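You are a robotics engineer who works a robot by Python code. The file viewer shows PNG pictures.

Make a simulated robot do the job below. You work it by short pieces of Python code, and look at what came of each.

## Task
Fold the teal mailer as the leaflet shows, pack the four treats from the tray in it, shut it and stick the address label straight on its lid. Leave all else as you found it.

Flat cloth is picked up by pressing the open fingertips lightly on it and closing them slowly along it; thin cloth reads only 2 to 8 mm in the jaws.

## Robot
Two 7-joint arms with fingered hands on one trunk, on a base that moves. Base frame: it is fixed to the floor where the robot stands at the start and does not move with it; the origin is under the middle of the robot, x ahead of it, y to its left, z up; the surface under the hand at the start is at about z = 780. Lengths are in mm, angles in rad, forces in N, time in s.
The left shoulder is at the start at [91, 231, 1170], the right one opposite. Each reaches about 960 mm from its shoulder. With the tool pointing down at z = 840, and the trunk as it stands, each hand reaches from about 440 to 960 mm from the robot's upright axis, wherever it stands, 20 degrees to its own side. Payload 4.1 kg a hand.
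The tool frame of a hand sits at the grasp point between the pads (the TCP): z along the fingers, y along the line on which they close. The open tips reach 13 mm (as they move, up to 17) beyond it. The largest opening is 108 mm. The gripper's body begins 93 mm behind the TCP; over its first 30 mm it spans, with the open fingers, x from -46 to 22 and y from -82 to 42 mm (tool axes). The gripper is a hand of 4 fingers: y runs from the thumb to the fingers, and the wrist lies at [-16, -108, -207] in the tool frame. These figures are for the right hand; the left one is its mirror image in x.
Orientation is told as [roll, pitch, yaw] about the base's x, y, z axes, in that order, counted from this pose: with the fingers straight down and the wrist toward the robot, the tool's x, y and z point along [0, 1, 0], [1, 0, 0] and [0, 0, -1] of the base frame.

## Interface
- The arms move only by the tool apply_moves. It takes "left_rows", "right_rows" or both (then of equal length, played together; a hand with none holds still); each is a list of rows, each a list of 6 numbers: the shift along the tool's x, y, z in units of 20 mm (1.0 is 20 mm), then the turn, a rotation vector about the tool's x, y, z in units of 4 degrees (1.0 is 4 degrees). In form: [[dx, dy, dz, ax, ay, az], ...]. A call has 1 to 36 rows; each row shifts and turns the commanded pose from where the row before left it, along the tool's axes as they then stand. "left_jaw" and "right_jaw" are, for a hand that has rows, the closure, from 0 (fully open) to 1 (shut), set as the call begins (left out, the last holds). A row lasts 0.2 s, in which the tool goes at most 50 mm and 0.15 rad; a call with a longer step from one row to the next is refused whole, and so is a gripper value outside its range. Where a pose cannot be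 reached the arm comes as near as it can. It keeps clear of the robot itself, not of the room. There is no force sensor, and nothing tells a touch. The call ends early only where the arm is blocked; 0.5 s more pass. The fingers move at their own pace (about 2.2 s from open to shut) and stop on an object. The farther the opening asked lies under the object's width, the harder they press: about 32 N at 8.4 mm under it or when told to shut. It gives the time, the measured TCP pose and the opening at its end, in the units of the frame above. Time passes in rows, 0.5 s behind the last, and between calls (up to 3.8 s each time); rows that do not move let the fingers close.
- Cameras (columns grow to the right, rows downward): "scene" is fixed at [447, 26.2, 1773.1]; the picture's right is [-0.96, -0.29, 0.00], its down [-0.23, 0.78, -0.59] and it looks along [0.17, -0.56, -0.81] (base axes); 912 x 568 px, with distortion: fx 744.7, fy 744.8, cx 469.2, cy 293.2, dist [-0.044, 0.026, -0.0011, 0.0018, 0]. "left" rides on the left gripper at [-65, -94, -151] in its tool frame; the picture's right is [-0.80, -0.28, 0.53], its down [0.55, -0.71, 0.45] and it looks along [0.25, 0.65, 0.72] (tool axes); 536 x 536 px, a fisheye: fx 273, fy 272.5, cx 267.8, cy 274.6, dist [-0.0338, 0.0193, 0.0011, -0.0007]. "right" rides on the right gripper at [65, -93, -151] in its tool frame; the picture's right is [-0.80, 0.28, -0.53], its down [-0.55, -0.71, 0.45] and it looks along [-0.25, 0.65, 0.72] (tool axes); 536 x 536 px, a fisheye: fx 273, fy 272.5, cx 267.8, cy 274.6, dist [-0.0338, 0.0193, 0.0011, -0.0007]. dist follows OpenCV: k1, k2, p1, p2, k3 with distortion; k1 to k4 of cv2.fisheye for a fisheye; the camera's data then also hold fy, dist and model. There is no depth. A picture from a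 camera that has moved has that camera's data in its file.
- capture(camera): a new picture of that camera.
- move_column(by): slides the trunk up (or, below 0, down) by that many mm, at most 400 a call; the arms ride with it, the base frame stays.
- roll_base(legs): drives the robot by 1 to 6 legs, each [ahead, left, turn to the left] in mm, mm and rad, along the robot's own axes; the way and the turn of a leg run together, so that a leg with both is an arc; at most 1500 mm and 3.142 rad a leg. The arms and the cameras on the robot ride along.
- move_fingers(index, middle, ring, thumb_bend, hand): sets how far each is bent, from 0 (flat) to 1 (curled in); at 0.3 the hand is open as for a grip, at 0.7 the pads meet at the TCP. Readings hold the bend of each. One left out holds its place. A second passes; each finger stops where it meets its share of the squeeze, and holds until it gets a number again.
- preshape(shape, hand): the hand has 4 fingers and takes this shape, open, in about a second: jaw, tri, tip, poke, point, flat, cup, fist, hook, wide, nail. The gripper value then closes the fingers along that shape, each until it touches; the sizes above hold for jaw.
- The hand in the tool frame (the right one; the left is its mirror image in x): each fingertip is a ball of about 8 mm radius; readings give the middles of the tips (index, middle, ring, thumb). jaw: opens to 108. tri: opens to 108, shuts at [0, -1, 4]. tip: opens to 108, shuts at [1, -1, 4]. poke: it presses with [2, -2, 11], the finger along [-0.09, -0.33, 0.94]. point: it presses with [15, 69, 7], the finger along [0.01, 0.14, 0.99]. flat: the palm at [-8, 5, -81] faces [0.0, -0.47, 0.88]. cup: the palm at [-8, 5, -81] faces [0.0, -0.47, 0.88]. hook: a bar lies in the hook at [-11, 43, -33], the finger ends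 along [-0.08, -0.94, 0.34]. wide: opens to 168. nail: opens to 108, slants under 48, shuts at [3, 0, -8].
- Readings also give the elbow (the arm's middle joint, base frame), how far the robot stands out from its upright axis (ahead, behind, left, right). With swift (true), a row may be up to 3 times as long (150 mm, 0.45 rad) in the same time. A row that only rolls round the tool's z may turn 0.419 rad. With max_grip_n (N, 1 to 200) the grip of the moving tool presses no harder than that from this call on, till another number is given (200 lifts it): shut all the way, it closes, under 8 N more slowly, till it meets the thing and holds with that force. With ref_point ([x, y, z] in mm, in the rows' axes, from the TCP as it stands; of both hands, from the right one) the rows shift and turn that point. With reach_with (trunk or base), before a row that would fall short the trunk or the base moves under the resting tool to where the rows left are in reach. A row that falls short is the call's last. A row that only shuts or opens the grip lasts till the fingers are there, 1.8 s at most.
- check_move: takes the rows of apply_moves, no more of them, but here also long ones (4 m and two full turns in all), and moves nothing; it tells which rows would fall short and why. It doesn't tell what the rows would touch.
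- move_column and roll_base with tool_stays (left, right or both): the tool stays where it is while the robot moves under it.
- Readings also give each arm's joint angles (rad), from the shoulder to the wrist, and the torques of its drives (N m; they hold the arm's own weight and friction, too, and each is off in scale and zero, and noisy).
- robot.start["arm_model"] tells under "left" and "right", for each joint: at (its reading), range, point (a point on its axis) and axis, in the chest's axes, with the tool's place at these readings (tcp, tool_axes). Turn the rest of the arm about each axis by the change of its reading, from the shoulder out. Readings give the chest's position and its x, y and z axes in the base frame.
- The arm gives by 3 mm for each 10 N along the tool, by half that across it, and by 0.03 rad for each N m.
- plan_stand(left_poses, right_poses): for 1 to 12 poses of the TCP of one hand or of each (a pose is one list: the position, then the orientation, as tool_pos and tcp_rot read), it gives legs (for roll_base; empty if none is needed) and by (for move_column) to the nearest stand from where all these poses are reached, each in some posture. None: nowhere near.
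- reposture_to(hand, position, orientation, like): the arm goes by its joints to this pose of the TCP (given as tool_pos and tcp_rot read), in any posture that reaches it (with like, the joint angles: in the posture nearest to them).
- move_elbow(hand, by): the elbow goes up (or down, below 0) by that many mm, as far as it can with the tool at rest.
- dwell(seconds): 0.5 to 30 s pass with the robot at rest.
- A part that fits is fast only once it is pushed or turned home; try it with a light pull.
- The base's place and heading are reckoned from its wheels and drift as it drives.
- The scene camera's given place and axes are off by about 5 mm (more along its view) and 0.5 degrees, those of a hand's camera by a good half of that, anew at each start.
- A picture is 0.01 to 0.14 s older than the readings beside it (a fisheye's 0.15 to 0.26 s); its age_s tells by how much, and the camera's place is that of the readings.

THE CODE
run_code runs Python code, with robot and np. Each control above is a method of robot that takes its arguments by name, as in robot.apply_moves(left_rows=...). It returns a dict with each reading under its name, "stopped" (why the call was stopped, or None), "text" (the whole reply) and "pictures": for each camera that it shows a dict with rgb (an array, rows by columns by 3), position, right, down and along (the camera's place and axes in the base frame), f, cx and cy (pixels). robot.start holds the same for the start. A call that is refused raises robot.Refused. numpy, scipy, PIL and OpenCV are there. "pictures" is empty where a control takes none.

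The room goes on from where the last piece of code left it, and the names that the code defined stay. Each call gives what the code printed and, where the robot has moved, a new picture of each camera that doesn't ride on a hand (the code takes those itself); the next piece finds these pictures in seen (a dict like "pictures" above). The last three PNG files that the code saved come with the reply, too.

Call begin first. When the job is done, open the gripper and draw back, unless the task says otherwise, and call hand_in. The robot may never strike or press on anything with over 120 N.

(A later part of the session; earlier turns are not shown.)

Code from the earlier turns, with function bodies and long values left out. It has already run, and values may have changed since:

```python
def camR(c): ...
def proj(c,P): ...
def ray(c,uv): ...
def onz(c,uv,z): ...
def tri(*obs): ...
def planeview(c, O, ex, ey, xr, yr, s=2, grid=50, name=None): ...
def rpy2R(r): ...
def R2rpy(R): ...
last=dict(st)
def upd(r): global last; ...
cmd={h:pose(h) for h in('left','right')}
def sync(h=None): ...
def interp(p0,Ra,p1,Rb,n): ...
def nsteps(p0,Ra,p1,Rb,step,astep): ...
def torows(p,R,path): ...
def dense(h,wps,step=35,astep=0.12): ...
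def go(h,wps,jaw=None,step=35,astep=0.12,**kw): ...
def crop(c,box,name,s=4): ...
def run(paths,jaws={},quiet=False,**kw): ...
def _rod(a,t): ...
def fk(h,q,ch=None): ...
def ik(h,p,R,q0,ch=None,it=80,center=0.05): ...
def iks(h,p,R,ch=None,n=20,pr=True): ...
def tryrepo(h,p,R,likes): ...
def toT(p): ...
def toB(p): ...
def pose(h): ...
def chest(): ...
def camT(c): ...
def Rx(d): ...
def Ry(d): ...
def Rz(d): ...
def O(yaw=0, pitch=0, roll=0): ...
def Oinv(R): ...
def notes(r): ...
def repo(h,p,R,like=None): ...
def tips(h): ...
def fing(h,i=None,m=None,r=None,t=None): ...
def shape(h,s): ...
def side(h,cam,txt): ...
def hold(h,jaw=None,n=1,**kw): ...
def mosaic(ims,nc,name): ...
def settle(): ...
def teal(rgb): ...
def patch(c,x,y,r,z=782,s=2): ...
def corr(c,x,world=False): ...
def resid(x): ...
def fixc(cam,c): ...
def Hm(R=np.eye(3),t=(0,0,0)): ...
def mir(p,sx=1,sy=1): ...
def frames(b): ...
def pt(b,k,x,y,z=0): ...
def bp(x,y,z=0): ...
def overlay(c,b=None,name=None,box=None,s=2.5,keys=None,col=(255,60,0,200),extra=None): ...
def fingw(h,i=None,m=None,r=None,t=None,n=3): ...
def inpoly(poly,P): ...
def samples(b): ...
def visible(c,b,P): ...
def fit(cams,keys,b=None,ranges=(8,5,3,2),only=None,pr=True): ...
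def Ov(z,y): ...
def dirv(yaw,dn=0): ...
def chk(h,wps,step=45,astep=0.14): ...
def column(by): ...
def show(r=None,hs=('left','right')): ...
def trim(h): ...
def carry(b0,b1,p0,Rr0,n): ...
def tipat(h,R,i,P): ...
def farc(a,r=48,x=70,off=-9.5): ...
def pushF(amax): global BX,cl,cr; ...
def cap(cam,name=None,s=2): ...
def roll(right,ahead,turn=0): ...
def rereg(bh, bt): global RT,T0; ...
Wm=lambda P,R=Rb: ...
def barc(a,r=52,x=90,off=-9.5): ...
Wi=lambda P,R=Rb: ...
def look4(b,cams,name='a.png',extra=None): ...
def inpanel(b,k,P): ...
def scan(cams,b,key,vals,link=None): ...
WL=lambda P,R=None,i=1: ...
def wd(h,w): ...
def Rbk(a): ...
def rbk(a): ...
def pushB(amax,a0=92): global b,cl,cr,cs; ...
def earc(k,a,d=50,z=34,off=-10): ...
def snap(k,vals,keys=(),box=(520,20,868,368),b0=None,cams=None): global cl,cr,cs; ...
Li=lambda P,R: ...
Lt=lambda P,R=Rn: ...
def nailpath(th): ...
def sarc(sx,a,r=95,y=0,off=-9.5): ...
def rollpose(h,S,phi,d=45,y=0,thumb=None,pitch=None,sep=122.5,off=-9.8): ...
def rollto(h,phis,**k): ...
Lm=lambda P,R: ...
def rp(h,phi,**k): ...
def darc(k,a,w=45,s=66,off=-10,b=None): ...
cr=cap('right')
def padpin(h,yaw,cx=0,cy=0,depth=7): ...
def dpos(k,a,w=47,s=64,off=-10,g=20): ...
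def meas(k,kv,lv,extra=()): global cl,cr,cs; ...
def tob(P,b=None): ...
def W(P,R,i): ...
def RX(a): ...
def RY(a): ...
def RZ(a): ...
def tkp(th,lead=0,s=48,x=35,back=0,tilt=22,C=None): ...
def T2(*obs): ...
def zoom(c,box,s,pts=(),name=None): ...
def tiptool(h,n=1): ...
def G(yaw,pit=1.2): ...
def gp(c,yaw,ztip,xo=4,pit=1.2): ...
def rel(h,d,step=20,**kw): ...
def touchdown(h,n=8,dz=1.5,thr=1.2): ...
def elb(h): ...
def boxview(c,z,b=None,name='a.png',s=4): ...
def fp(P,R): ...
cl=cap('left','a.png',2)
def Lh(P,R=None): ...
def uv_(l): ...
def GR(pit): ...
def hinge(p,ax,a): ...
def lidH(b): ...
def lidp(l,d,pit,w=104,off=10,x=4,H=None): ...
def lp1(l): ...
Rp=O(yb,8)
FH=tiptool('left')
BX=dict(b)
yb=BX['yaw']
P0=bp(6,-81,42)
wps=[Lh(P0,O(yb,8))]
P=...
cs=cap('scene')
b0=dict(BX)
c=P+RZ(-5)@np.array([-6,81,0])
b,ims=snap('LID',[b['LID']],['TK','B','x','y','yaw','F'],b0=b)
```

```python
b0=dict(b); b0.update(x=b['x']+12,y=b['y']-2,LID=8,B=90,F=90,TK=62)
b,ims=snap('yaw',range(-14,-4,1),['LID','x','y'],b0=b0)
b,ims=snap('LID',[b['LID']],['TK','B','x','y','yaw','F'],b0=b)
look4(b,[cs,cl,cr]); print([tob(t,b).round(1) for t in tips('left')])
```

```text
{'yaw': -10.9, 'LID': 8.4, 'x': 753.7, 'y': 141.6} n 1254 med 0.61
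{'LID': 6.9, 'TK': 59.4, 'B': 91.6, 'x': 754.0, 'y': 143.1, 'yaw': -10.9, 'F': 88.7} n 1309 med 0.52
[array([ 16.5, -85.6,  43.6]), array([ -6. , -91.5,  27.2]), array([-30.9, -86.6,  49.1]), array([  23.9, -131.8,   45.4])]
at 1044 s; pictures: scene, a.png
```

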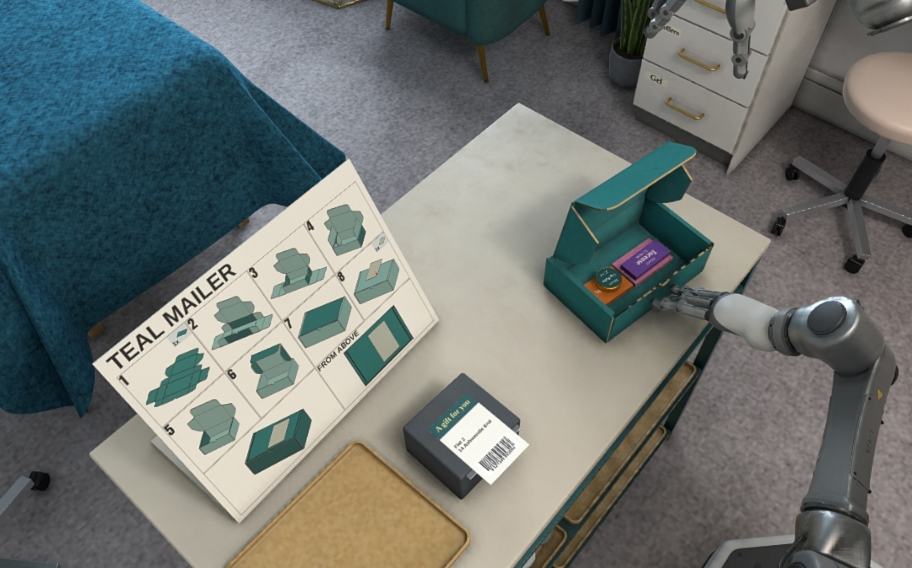

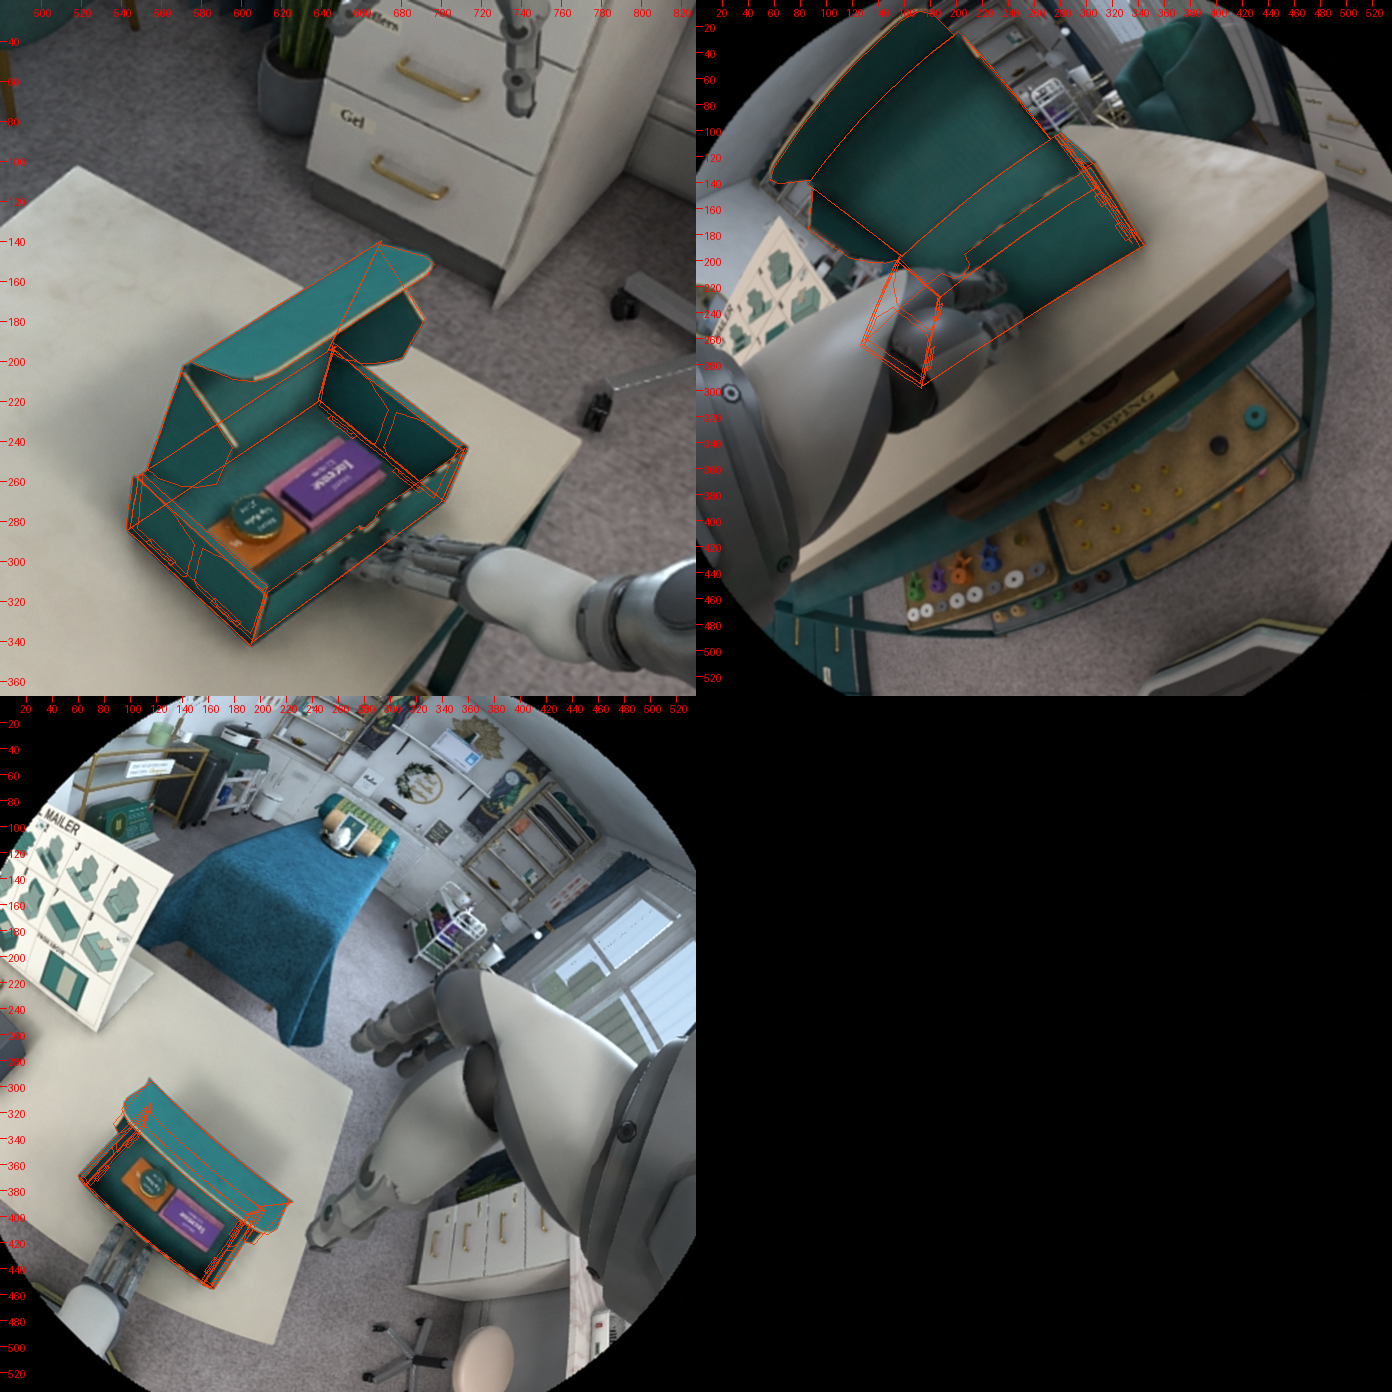

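```python
BX=dict(b); BX['LID']+=BX['B']-90; BX['B']=90; yb=BX['yaw']
rel('left',RZ(yb)@np.array([6,-1,0]),step=5)
w0=lidp(8.5,124,2,off=17)
go('right',[(w0[0]+np.array([0,0,110]),w0[1])],step=30); trim('right')
go('right',[w0],step=15); trim('right')
def lp1(l): return lidp(l,124-max(0,l-12)*0.58,2-max(0,l-10)*0.22)
go('right',[lp1(l) for l in (9,13,17,21,25,30)],step=6)
b,ims=snap('LID',range(20,40,2),['TK','x','y','yaw'],b0=BX)
look4(b,[cs,cl,cr]); print([tob(t,b).round(1) for t in tips('right')])
```

```text
left: pos [741.2 -42.8 787.8] err [-2.6  0.1  0. ] [ 0.3  0.2 -0.5] w 32.5 q [ 0.27 -0.02 -1.21  1.59 -0.51 -1.43  1.25]
right: pos [ 762.3  150.1 1090.9] err [ 2.8 -1.  -0.1] [ 0.2  0.2 -0.3] w 105.6 q [ 1.04  0.88 -0.99  2.14  0.68 -1.62  1.54]
right: pos [757.1 151.7 980.4] err [-2.4  0.6 -0.6] [-0.3 -0.1  0.3] w 105.6 q [ 0.9   0.82 -1.12  2.03  0.48 -1.47  1.56]
right: pos [752.5 104.2 963.8] err [ 1.7 -1.5  0. ] [ 0.4 -0.3 -0.2] w 103.4 q [ 0.85  0.83 -1.13  2.13  0.49 -1.54  1.62]
{'LID': 26.6, 'TK': 60.3, 'x': 752.5, 'y': 138.5, 'yaw': -11.4} n 999 med 0.52
[array([ -1.9,  26.9, 176.7]), array([ 16.6,  27.8, 176. ]), array([ 32.8,  27.2, 176.5]), array([ 13.7, -94.9, 181.3])]
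at 1053 s; pictures: scene, a.png
```

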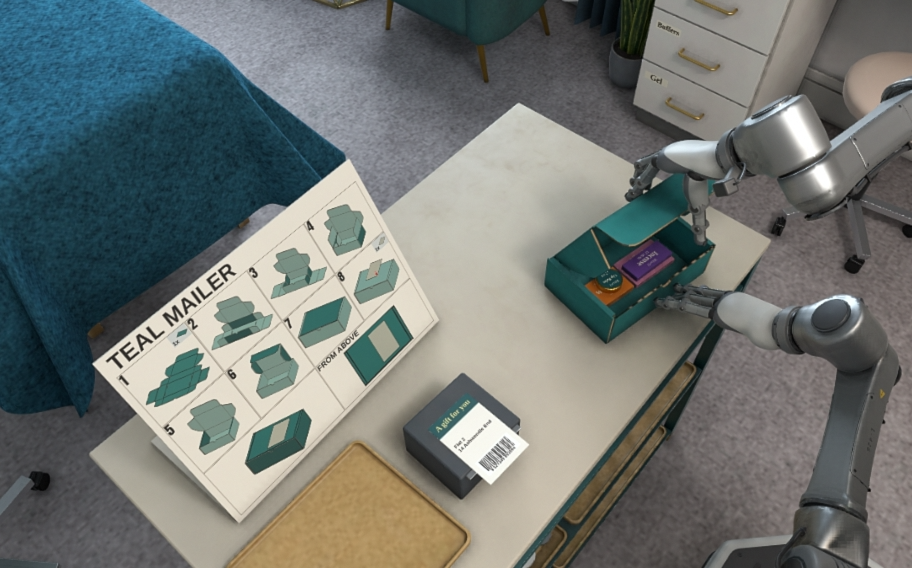

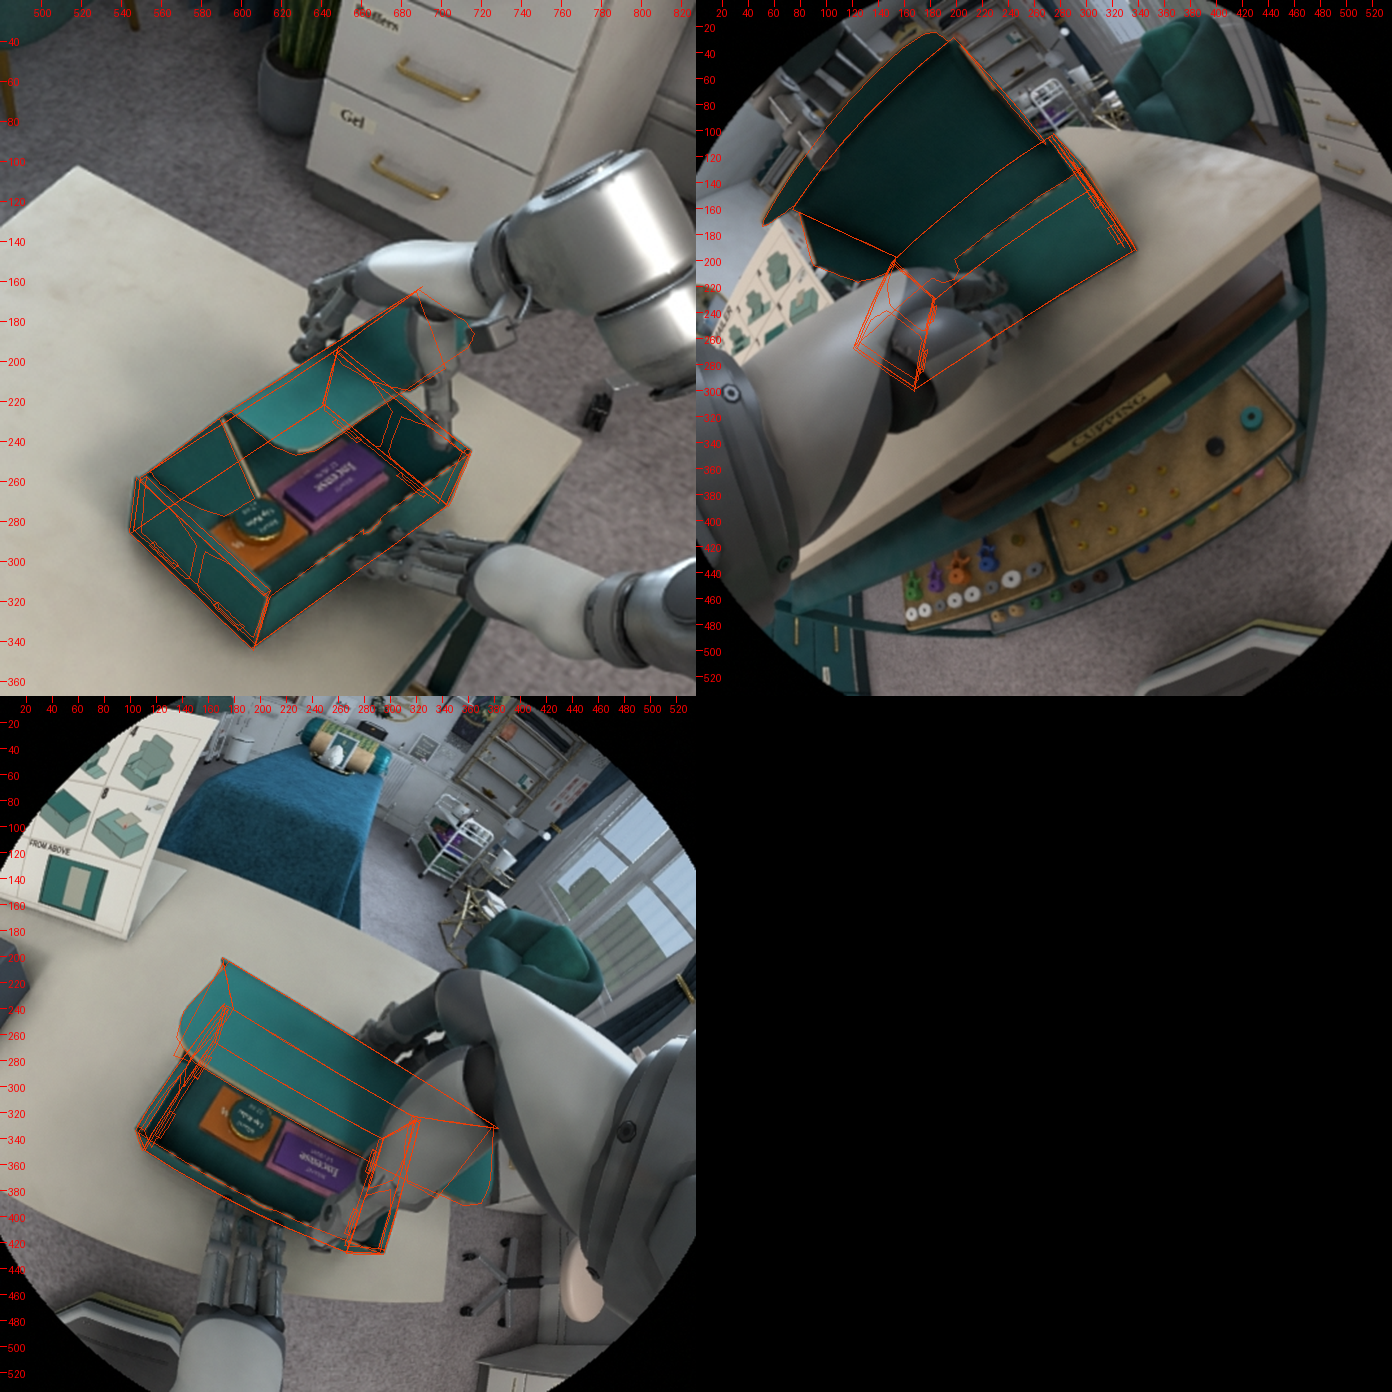

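```python
BX=dict(b); yb=BX['yaw']
def lp1(l): return lidp(l,114-(l-27)*0.45,-2-(l-27)*0.2)
print((lp1(27)[0]-cmd['right'][0]).round(1))
go('right',[lp1(l) for l in (31,35,39,44)],step=6)
b,ims=snap('LID',range(30,52,2),['TK','x','y','yaw','pit'],b0=BX)
look4(b,[cs,cl,cr]); print([tob(t,b).round(1) for t in tips('right')])
```

```text
[-0.7  0.6  2.4]
right: pos [744.4  83.6 946.1] err [-1.   0.2 -0.9] [ 0.7 -0.1 -0.3] w 104.6 q [ 0.82  0.81 -1.14  2.15  0.5  -1.56  1.64]
{'LID': 42.1, 'TK': 60.6, 'x': 752.9, 'y': 138.1, 'yaw': -11.6, 'pit': -0.3} n 988 med 0.63
[array([ -7.3,   6. , 156.9]), array([ 11.8,   6.9, 153.6]), array([ 28.5,   5.3, 155.7]), array([   8.9, -116.4,  166.6])]
at 1056 s; pictures: scene, a.png
```

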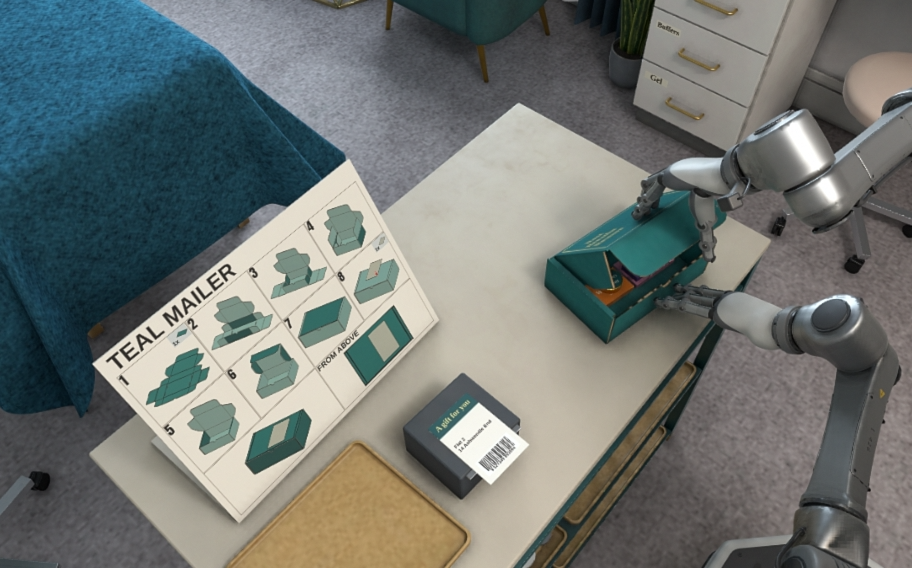

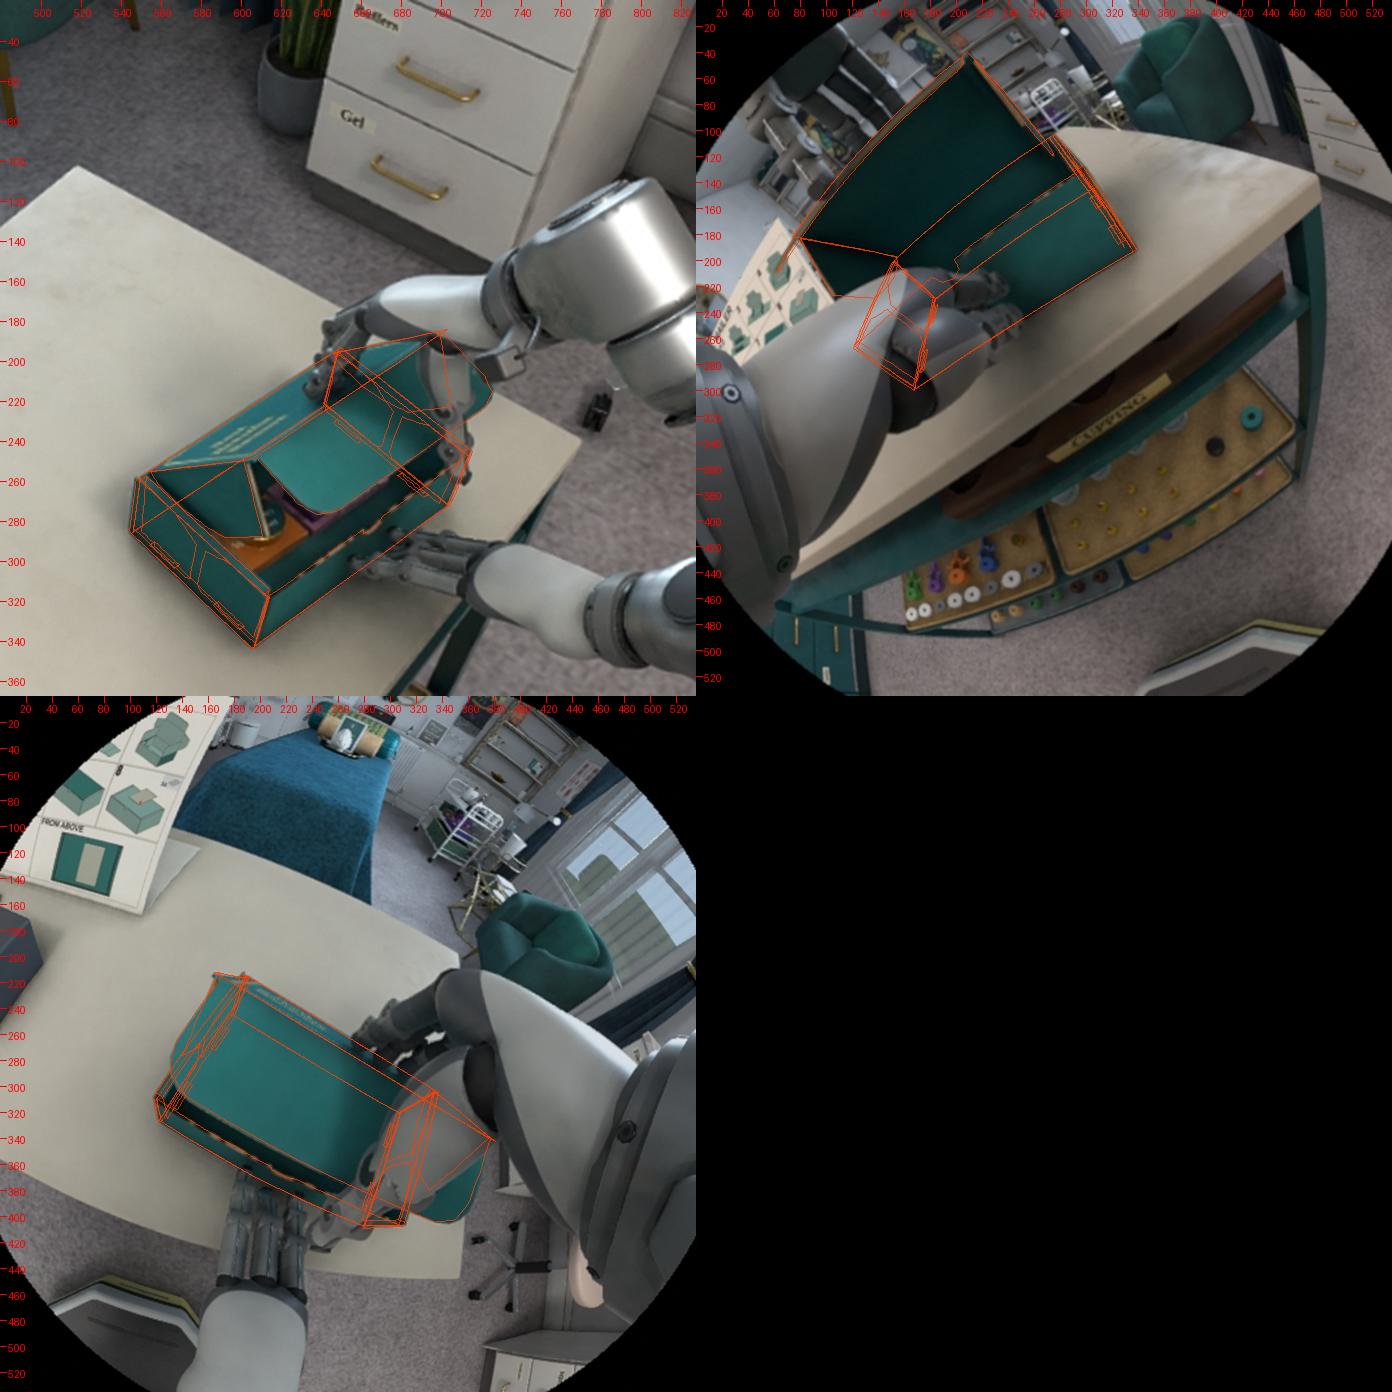

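```python
BX=dict(b); BX['pit']=0; yb=BX['yaw']
def lp1(l): return lidp(l,106-(l-44)*0.4,-5.4-(l-44)*0.1,x=1)
go('right',[lp1(l) for l in (48,52,56,58.5)],step=6)
b,ims=snap('LID',range(46,66,2),['TK','x','y','yaw'],b0=BX)
look4(b,[cs,cl,cr]); print([tob(t,b).round(1) for t in tips('right')])
```

```text
right: pos [740.5  68.1 926.8] err [ 0.5 -2.6  0.9] [ 0.5 -0.  -0. ] w 105.1 q [ 0.79  0.8  -1.17  2.15  0.48 -1.55  1.66]
{'LID': 57.9, 'TK': 58.9, 'x': 752.9, 'y': 138.8, 'yaw': -11.1} n 830 med 0.51
[array([ -7.4, -10.6, 135.5]), array([ 11.9, -12.1, 132.7]), array([ 28.3, -11.7, 134.3]), array([   7.7, -132.8,  148.6])]
at 1058 s; pictures: scene, a.png
```

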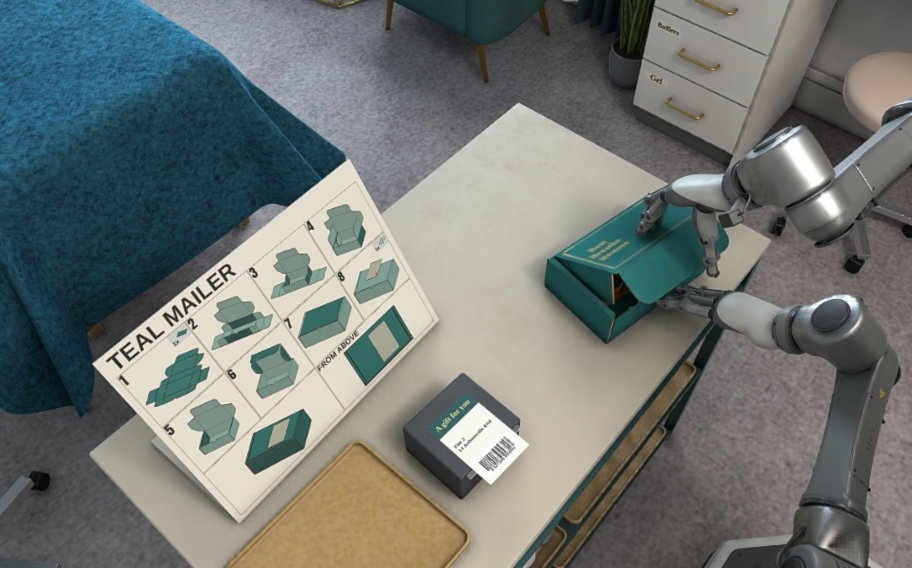

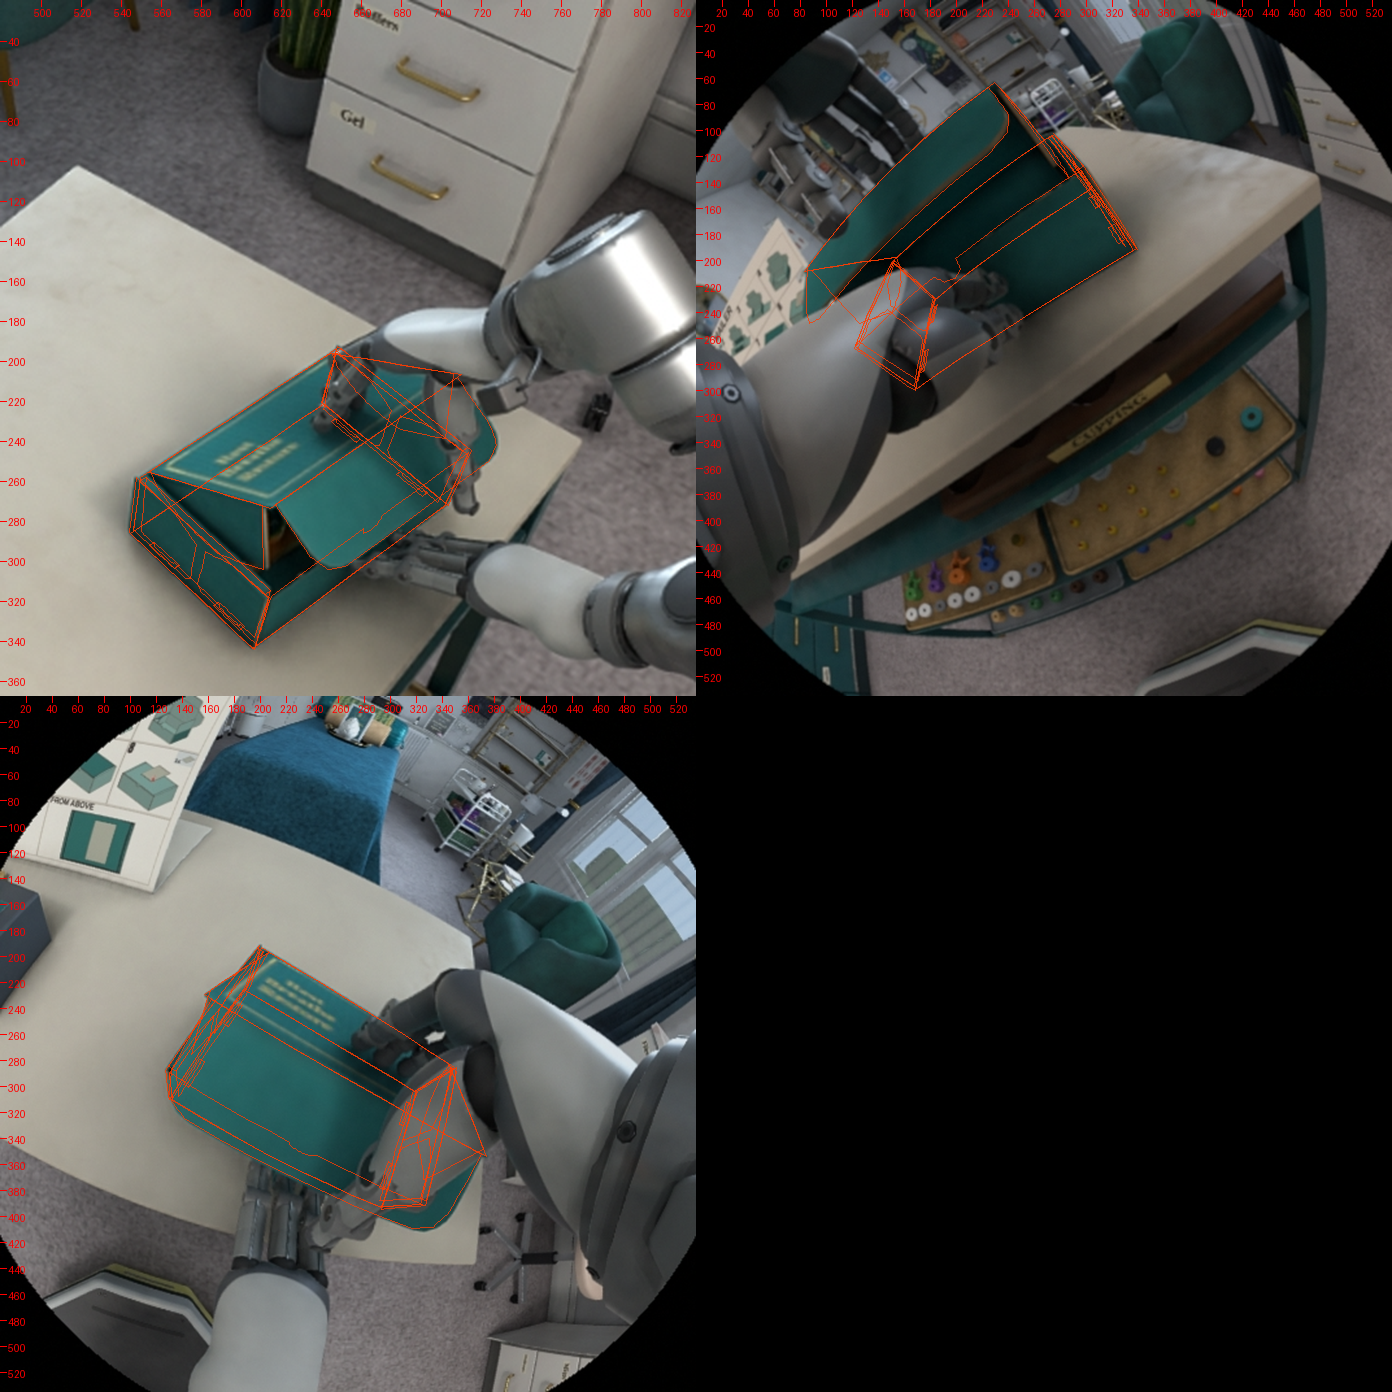

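```python
BX=dict(b); yb=BX['yaw']
c0,A0=chest()
def RB(yaw=-92,pit=0,roll=10): return RZ(yb)@RX(-roll)@O(yaw,pit)
Rb_=RB(); print(((FH@Rb_.T)@RZ(yb)).round())
pL=bp(10,82,20)-Rb_@FH[0]
pR=[lidp(58,100,-7,w=63),lidp(66,88,22,w=63),lidp(90,110,20,w=63)]
print(pL,[p[0].round() for p in pR])
for ch in ([760,-470,1100],[720,-480,1130],[800,-480,1130]):
    C=(np.array(ch,float),A0); print('chest',ch)
    iks('left',pL,Rb_,ch=C,n=6)
    for p in pR[:2]: iks('right',p[0],p[1],ch=C,n=5)
```

```text
[[101. -12.  25.]
 [ 95.   8.   4.]
 [104.  34.  16.]
 [ 53. -10.  32.]]
[682.03719424 247.97972378 776.95930198] [array([748.,  91., 924.]), array([748.,  95., 888.]), array([742.,  62., 854.])]
chest [760, -470, 1100]
left [ 1.28  0.28 -0.71  0.59  1.63 -1.62 -1.29] margin 0.38 elbow [ 522.  -12. 1022.] wrist [587. 323. 977.]
left [ 1.46 -0.02  2.05  0.56  1.97  1.76  1.09] margin 0.25 elbow [ 595.  -15. 1038.] wrist [587. 323. 977.]
right [ 1.86  0.71 -1.63  1.79 -1.8   1.24 -1.36] margin 0.72 elbow [1073.  -31. 1260.] wrist [ 765.    4. 1141.]
right [ 0.48 -0.14 -0.72  2.04 -0.63 -1.77  0.78] margin 0.24 elbow [ 906. -216.  773.] wrist [ 748.  -85. 1037.]
chest [720, -480, 1130]
right [ 1.77  0.78 -1.63  1.83 -1.88  1.22 -1.39] margin 0.68 elbow [1070.  -43. 1265.] wrist [ 765.    4. 1141.]
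right [ 0.41 -0.04 -0.69  2.07 -0.57 -1.68  0.8 ] margin 0.32 elbow [ 909. -240.  788.] wrist [ 748.  -85. 1037.]
chest [800, -480, 1130]
right [ 1.85  0.58 -1.67  1.68 -1.82  1.21 -1.33] margin 0.8 elbow [1067.  -28. 1275.] wrist [ 765.    4. 1141.]
right [ 0.49 -0.14 -0.8   1.9  -0.63 -1.71  0.92] margin 0.27 elbow [ 946. -223.  805.] wrist [ 748.  -85. 1037.]
at 1058 s; pictures: none, as the robot has not moved
```

```python
rel('right',RZ(yb)@np.array([-35,0,0]),step=6)
rel('left',RZ(yb)@np.array([0,-15,0]),step=5)
b,ims=snap('LID',range(50,64,2),['TK','x','y','yaw'],b0=BX)
print([tob(t,b).round(1) for t in tips('right')])
look4(b,[cs,cl,cr])
```

```text
right: pos [707.6  76.9 925. ] err [ 2.  -0.5 -0.9] [ 0.4 -0.1 -0. ] w 105.1 q [ 0.83  0.71 -1.18  2.1   0.48 -1.59  1.68]
left: pos [740.2 -56.3 788.7] err [-0.7  1.3  0.9] [ 0.3  0.2 -0.5] w 33.3 q [ 0.25 -0.01 -1.23  1.62 -0.53 -1.45  1.26]
{'LID': 58.2, 'TK': 58.9, 'x': 751.3, 'y': 138.5, 'yaw': -11.1} n 945 med 0.59
[array([-39.9,  -7.7, 133.6]), array([-21.9,  -8.5, 131.5]), array([ -4.2,  -8.6, 132.5]), array([ -24.4, -129.8,  147.1])]
at 1062 s; pictures: scene, a.png
```

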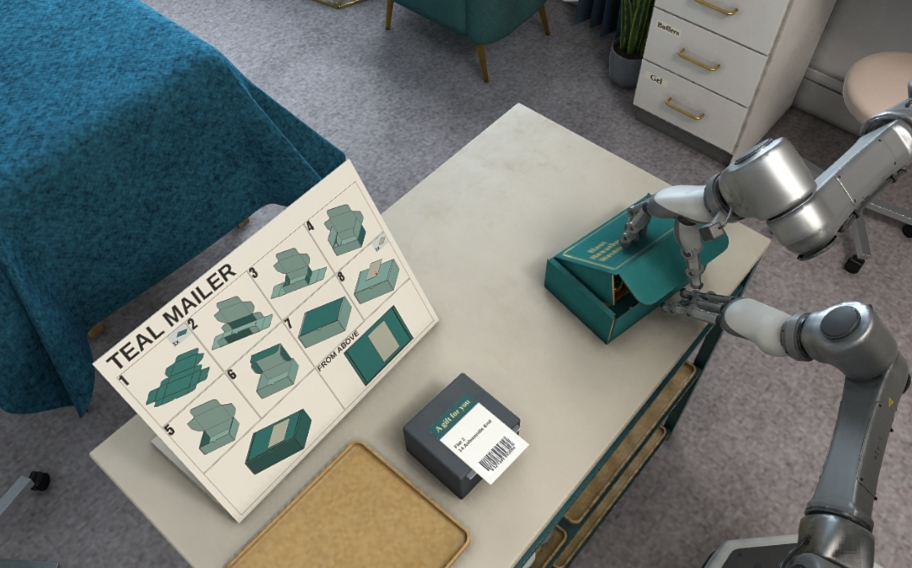

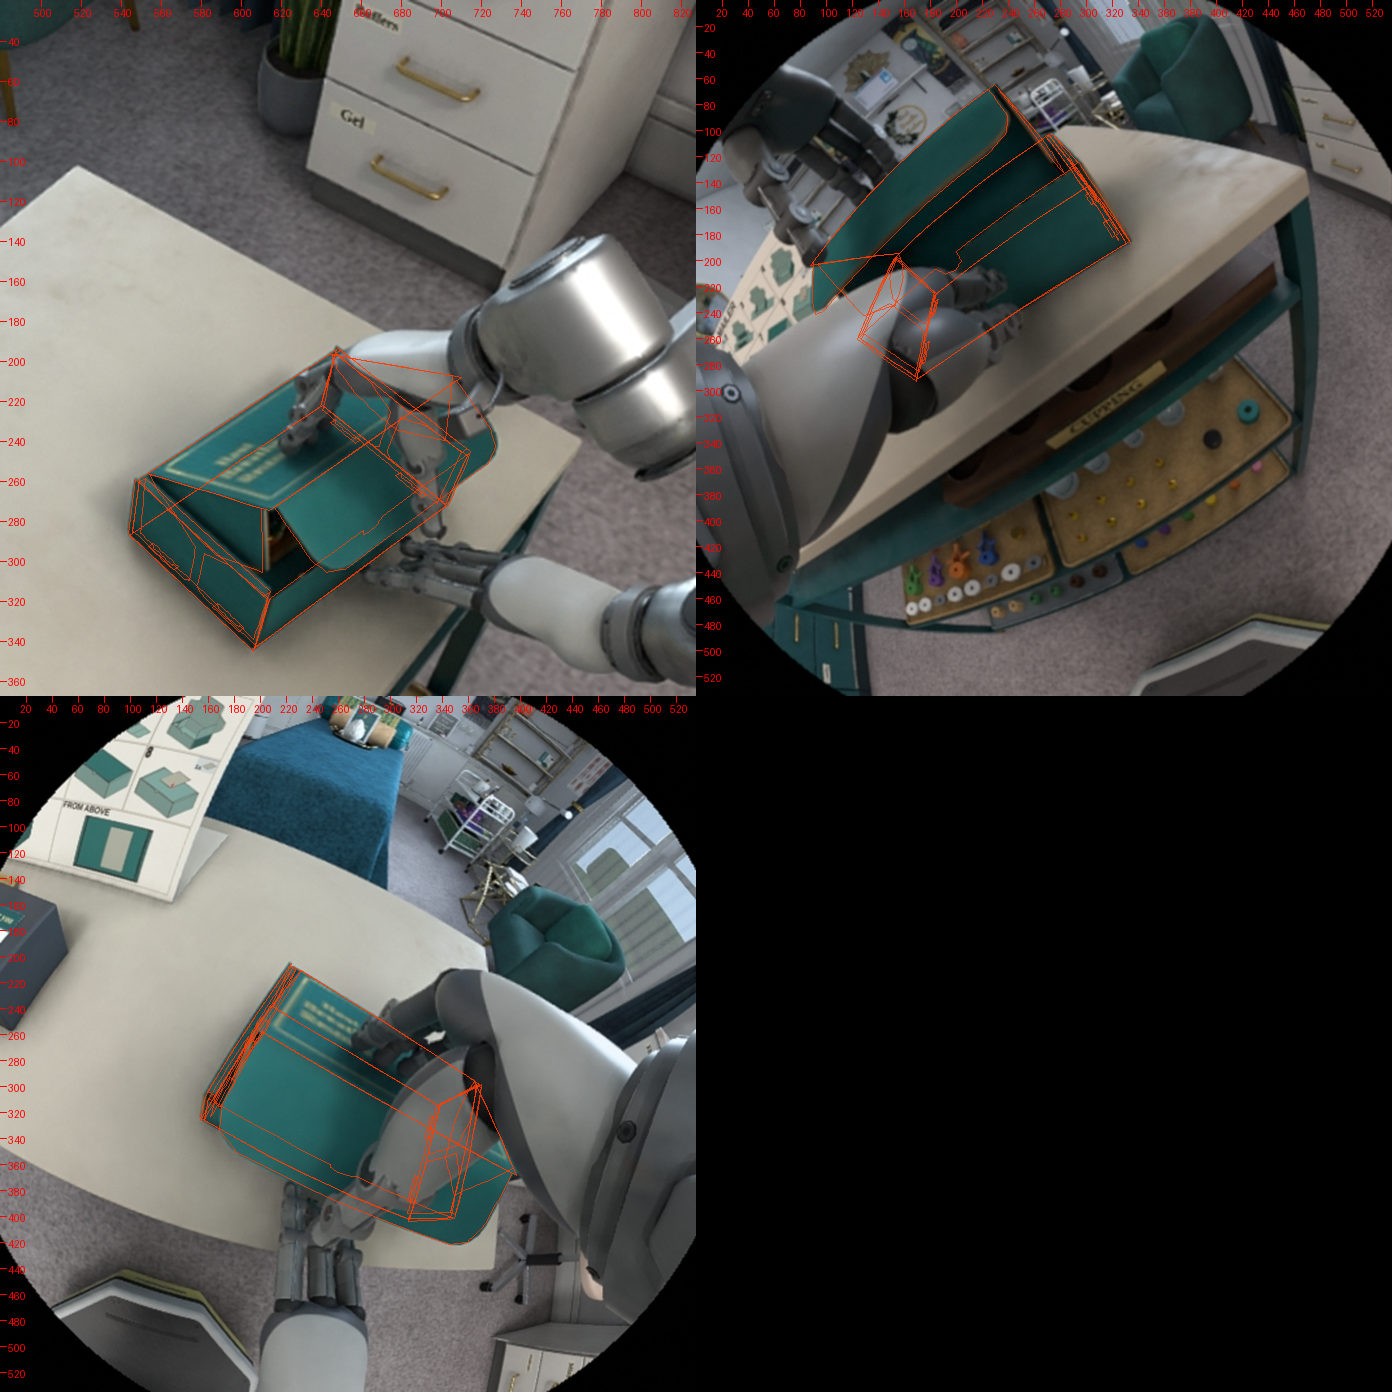

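```python
BX=dict(b); yb=BX['yaw']
wps=[(np.array([700,-85,795.]),O(-8,8)),(np.array([590,-90,810.]),O(-20,10)),(np.array([520,-50,870.]),O(-35,10)),(np.array([510,30,900.]),O(-50,8))]
for w in wps: print(wd('left',w),end=' ')
r_=chk('left',wps)
go('left',wps,step=25)
shape('left','jaw'); hold('left',0.0,2)
FH=tiptool('left'); print(FH.round(1))
Rk=O(yb-50,4)
def Lk(P): return (np.array(P,float)-Rk@FH[0],Rk)
wk=Lk(bp(-86,84,32)); print([tob(wk[0]+Rk@t).round() for t in FH], wk[0], wd('left',wk))
wps=[Lk(bp(-190,95,90)),Lk(bp(-150,105,45)),Lk(bp(-86,100,34)),wk]
r_=chk('left',wps)
```

```text
471 393 361 431 10 every row is in reach
left fingertips at the last pose, as now bent (base frame): [[430.0, -590.0, 936.0], [451.0, -580.0, 920.0], [476.0, -581.0, 942.0], [414.0, -545.0, 939.0]]
left: pos [508.9  30.  898. ] err [-1.1  0.  -2. ] [0.3 0.1 0.1] w 33.2 q [ 0.66  0.96 -1.2   2.17  0.48 -0.76  0.66]
[[ -8.4  60.3   3.8]
 [  9.8  61.8   3.9]
 [ 27.2  63.7  -0. ]
 [  7.1 -61.4   1.5]]
[array([-86.,  84.,  32.]), array([-97.,  99.,  32.]), array([-106.,  113.,   36.]), array([-189.,   18.,   26.])] [626.10459223 215.51393851 813.52968609] 666
10 every row is in reach
left fingertips at the last pose, as now bent (base frame): [[535.0, -736.0, 815.0], [553.0, -736.0, 816.0], [570.0, -735.0, 820.0], [539.0, -614.0, 809.0]]
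at 1068 s; pictures: scene
```

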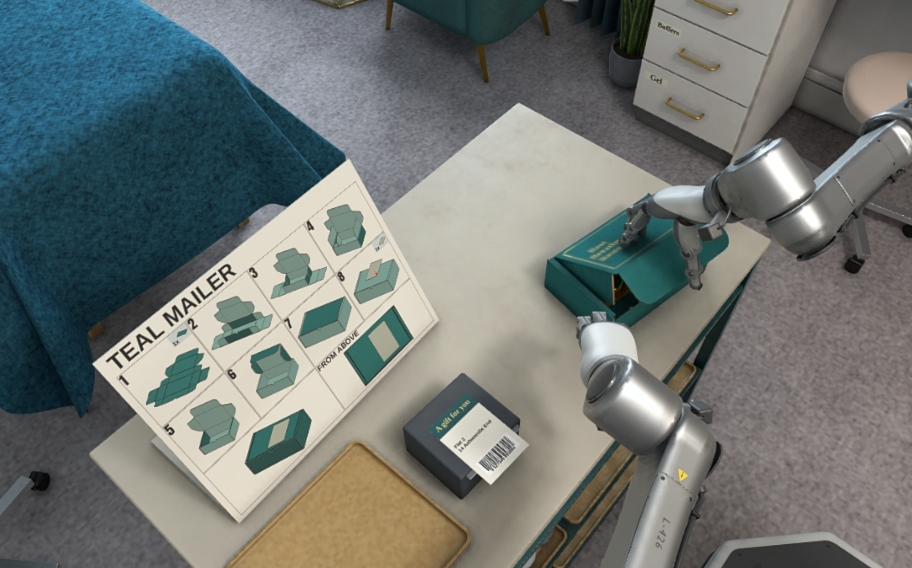

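```python
go('left',wps[:3],step=25); trim('left')
go('left',[Lk(bp(-86,84,32))],step=5); trim('left')
print([tob(t).round(1) for t in tips('left')]); show()
b,ims=snap('LID',range(50,64,2),['TK','x','y','yaw'],b0=BX)
look4(b,[cs,cl,cr])
```

```text
left: pos [628.8 232.4 818.6] err [-0.4  1.2  3.1] [ 0.1  0.  -0.2] w 104.7 q [ 1.14  0.42 -1.48  1.16  1.44 -0.46 -0.16]
left: pos [624.9 214.5 812.4] err [-1.2 -1.  -1.1] [ 0.1  0.  -0.1] w 104.7 q [ 1.13  0.46 -1.52  1.24  1.32 -0.43 -0.03]
[array([-86.8,  85.3,  32.3]), array([-97.4, 100.2,  32.3]), array([-108.8,  115.1,   36.4]), array([-189.5,   18.5,   26.3])]
left: pos [625.7 216.7 813.9] err [-0.4  1.2  0.4] [-0.1  0.1  0.3] w 104.7 q [ 1.13  0.46 -1.52  1.23  1.33 -0.43 -0.02]
right: pos [707.   76.  924.3] err [ 1.4 -1.4 -1.6] [ 0.4 -0.   0.1] w 105.0 q [ 0.83  0.71 -1.18  2.1   0.48 -1.59  1.68]
{'LID': 53.2, 'TK': 64.6, 'x': 750.7, 'y': 132.9, 'yaw': -9.4} n 634 med 0.69
at 1075 s; pictures: scene, a.png
```

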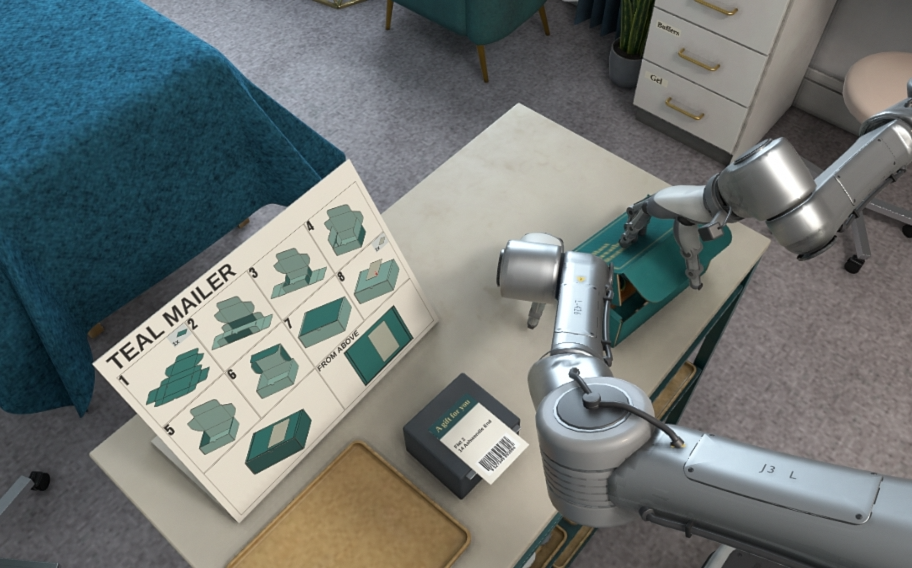

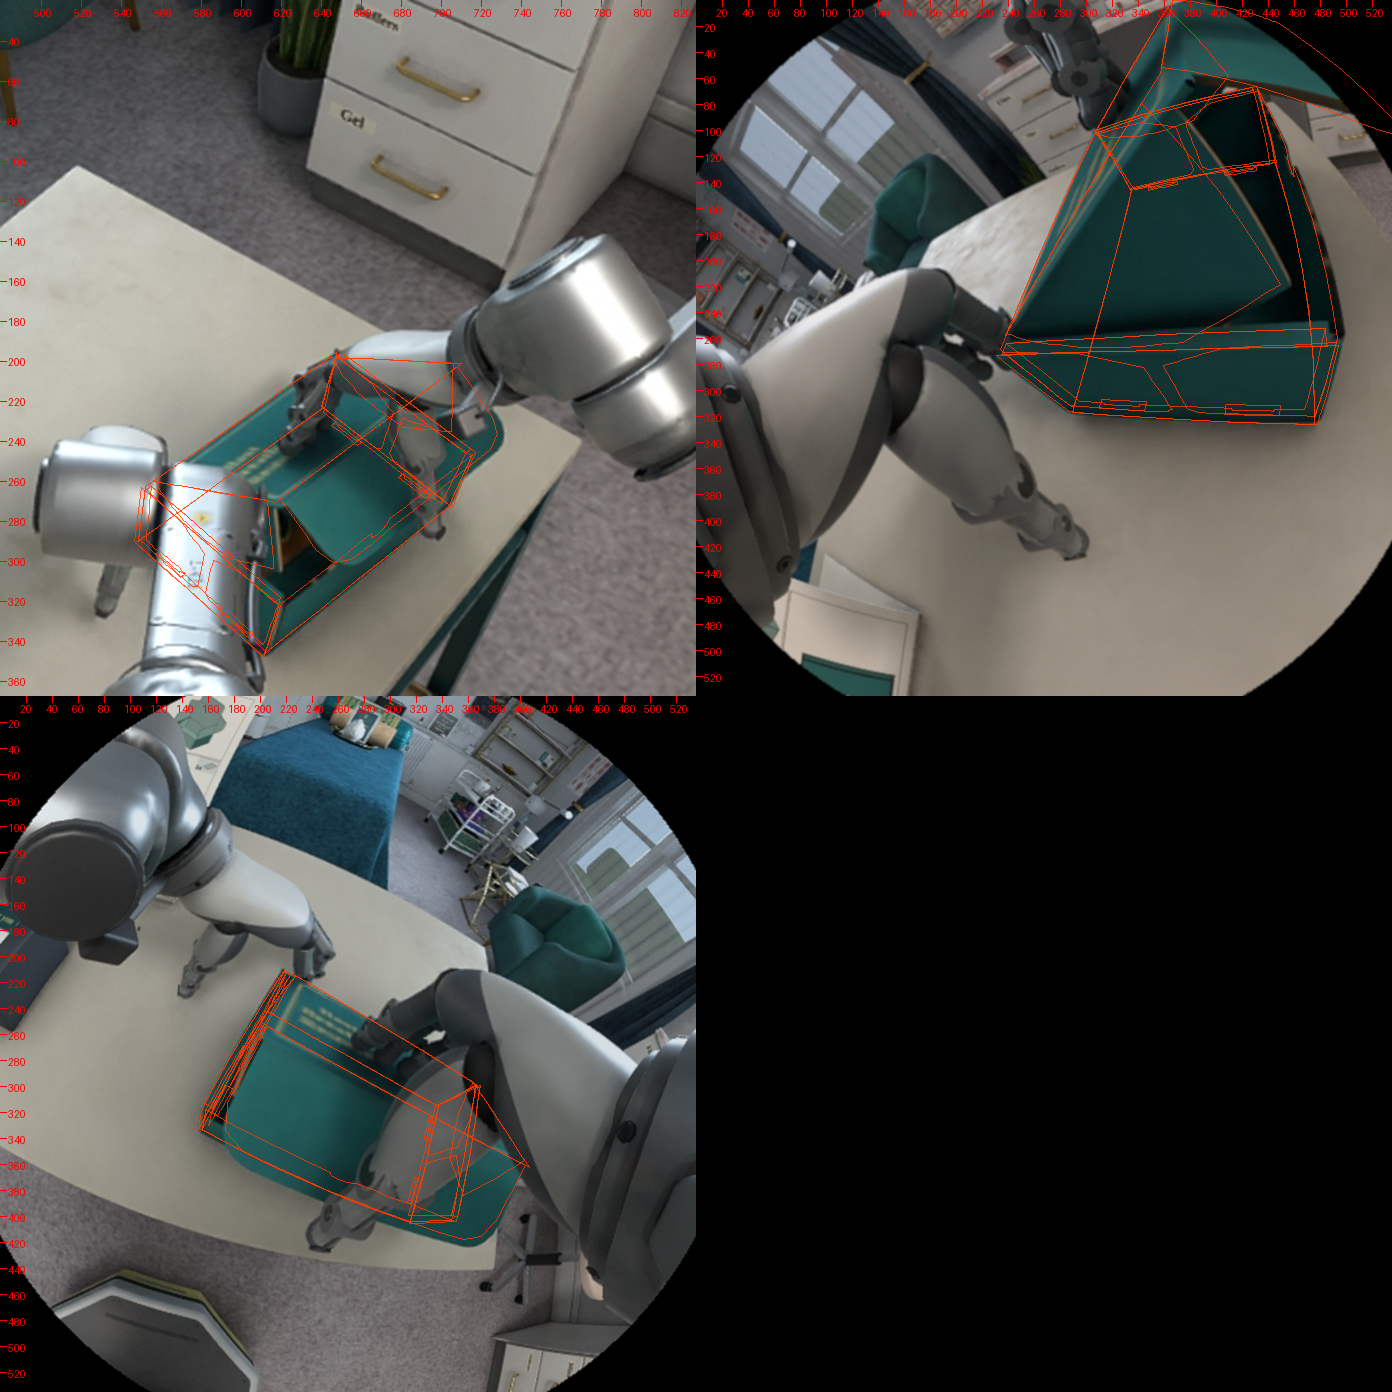

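```python
b0=dict(b); b0.update(LID=56,TK=60,DL=92,DR=93,F=89)
b1,ims=snap('LID',range(52,62,1),['TK','x','y','yaw'],b0=b0,cams=None)
for cams in ([cs,cr],[cs],[cl]):
    bb=fit(cams,['LID','TK','x','y','yaw'],b=dict(b0))
look4(b1,[cs,cl,cr]); zoom(cl,(300,0,536,320),4,[],'b.png')
```

```text
{'LID': 55.0, 'TK': 55.1, 'x': 750.6, 'y': 132.8, 'yaw': -8.6} n 733 med 0.6
{'LID': 52.6, 'TK': 60.5, 'x': 750.6, 'y': 132.1, 'yaw': -9.1} n 391 med 0.43
{'LID': 51.5, 'TK': 63.1, 'x': 750.6, 'y': 132.4, 'yaw': -9.3} n 202 med 0.33
{'LID': 55.0, 'TK': 58.8, 'x': 750.5, 'y': 133.3, 'yaw': -8.5} n 326 med 0.54
at 1076 s; pictures: scene, a.png, b.png
```

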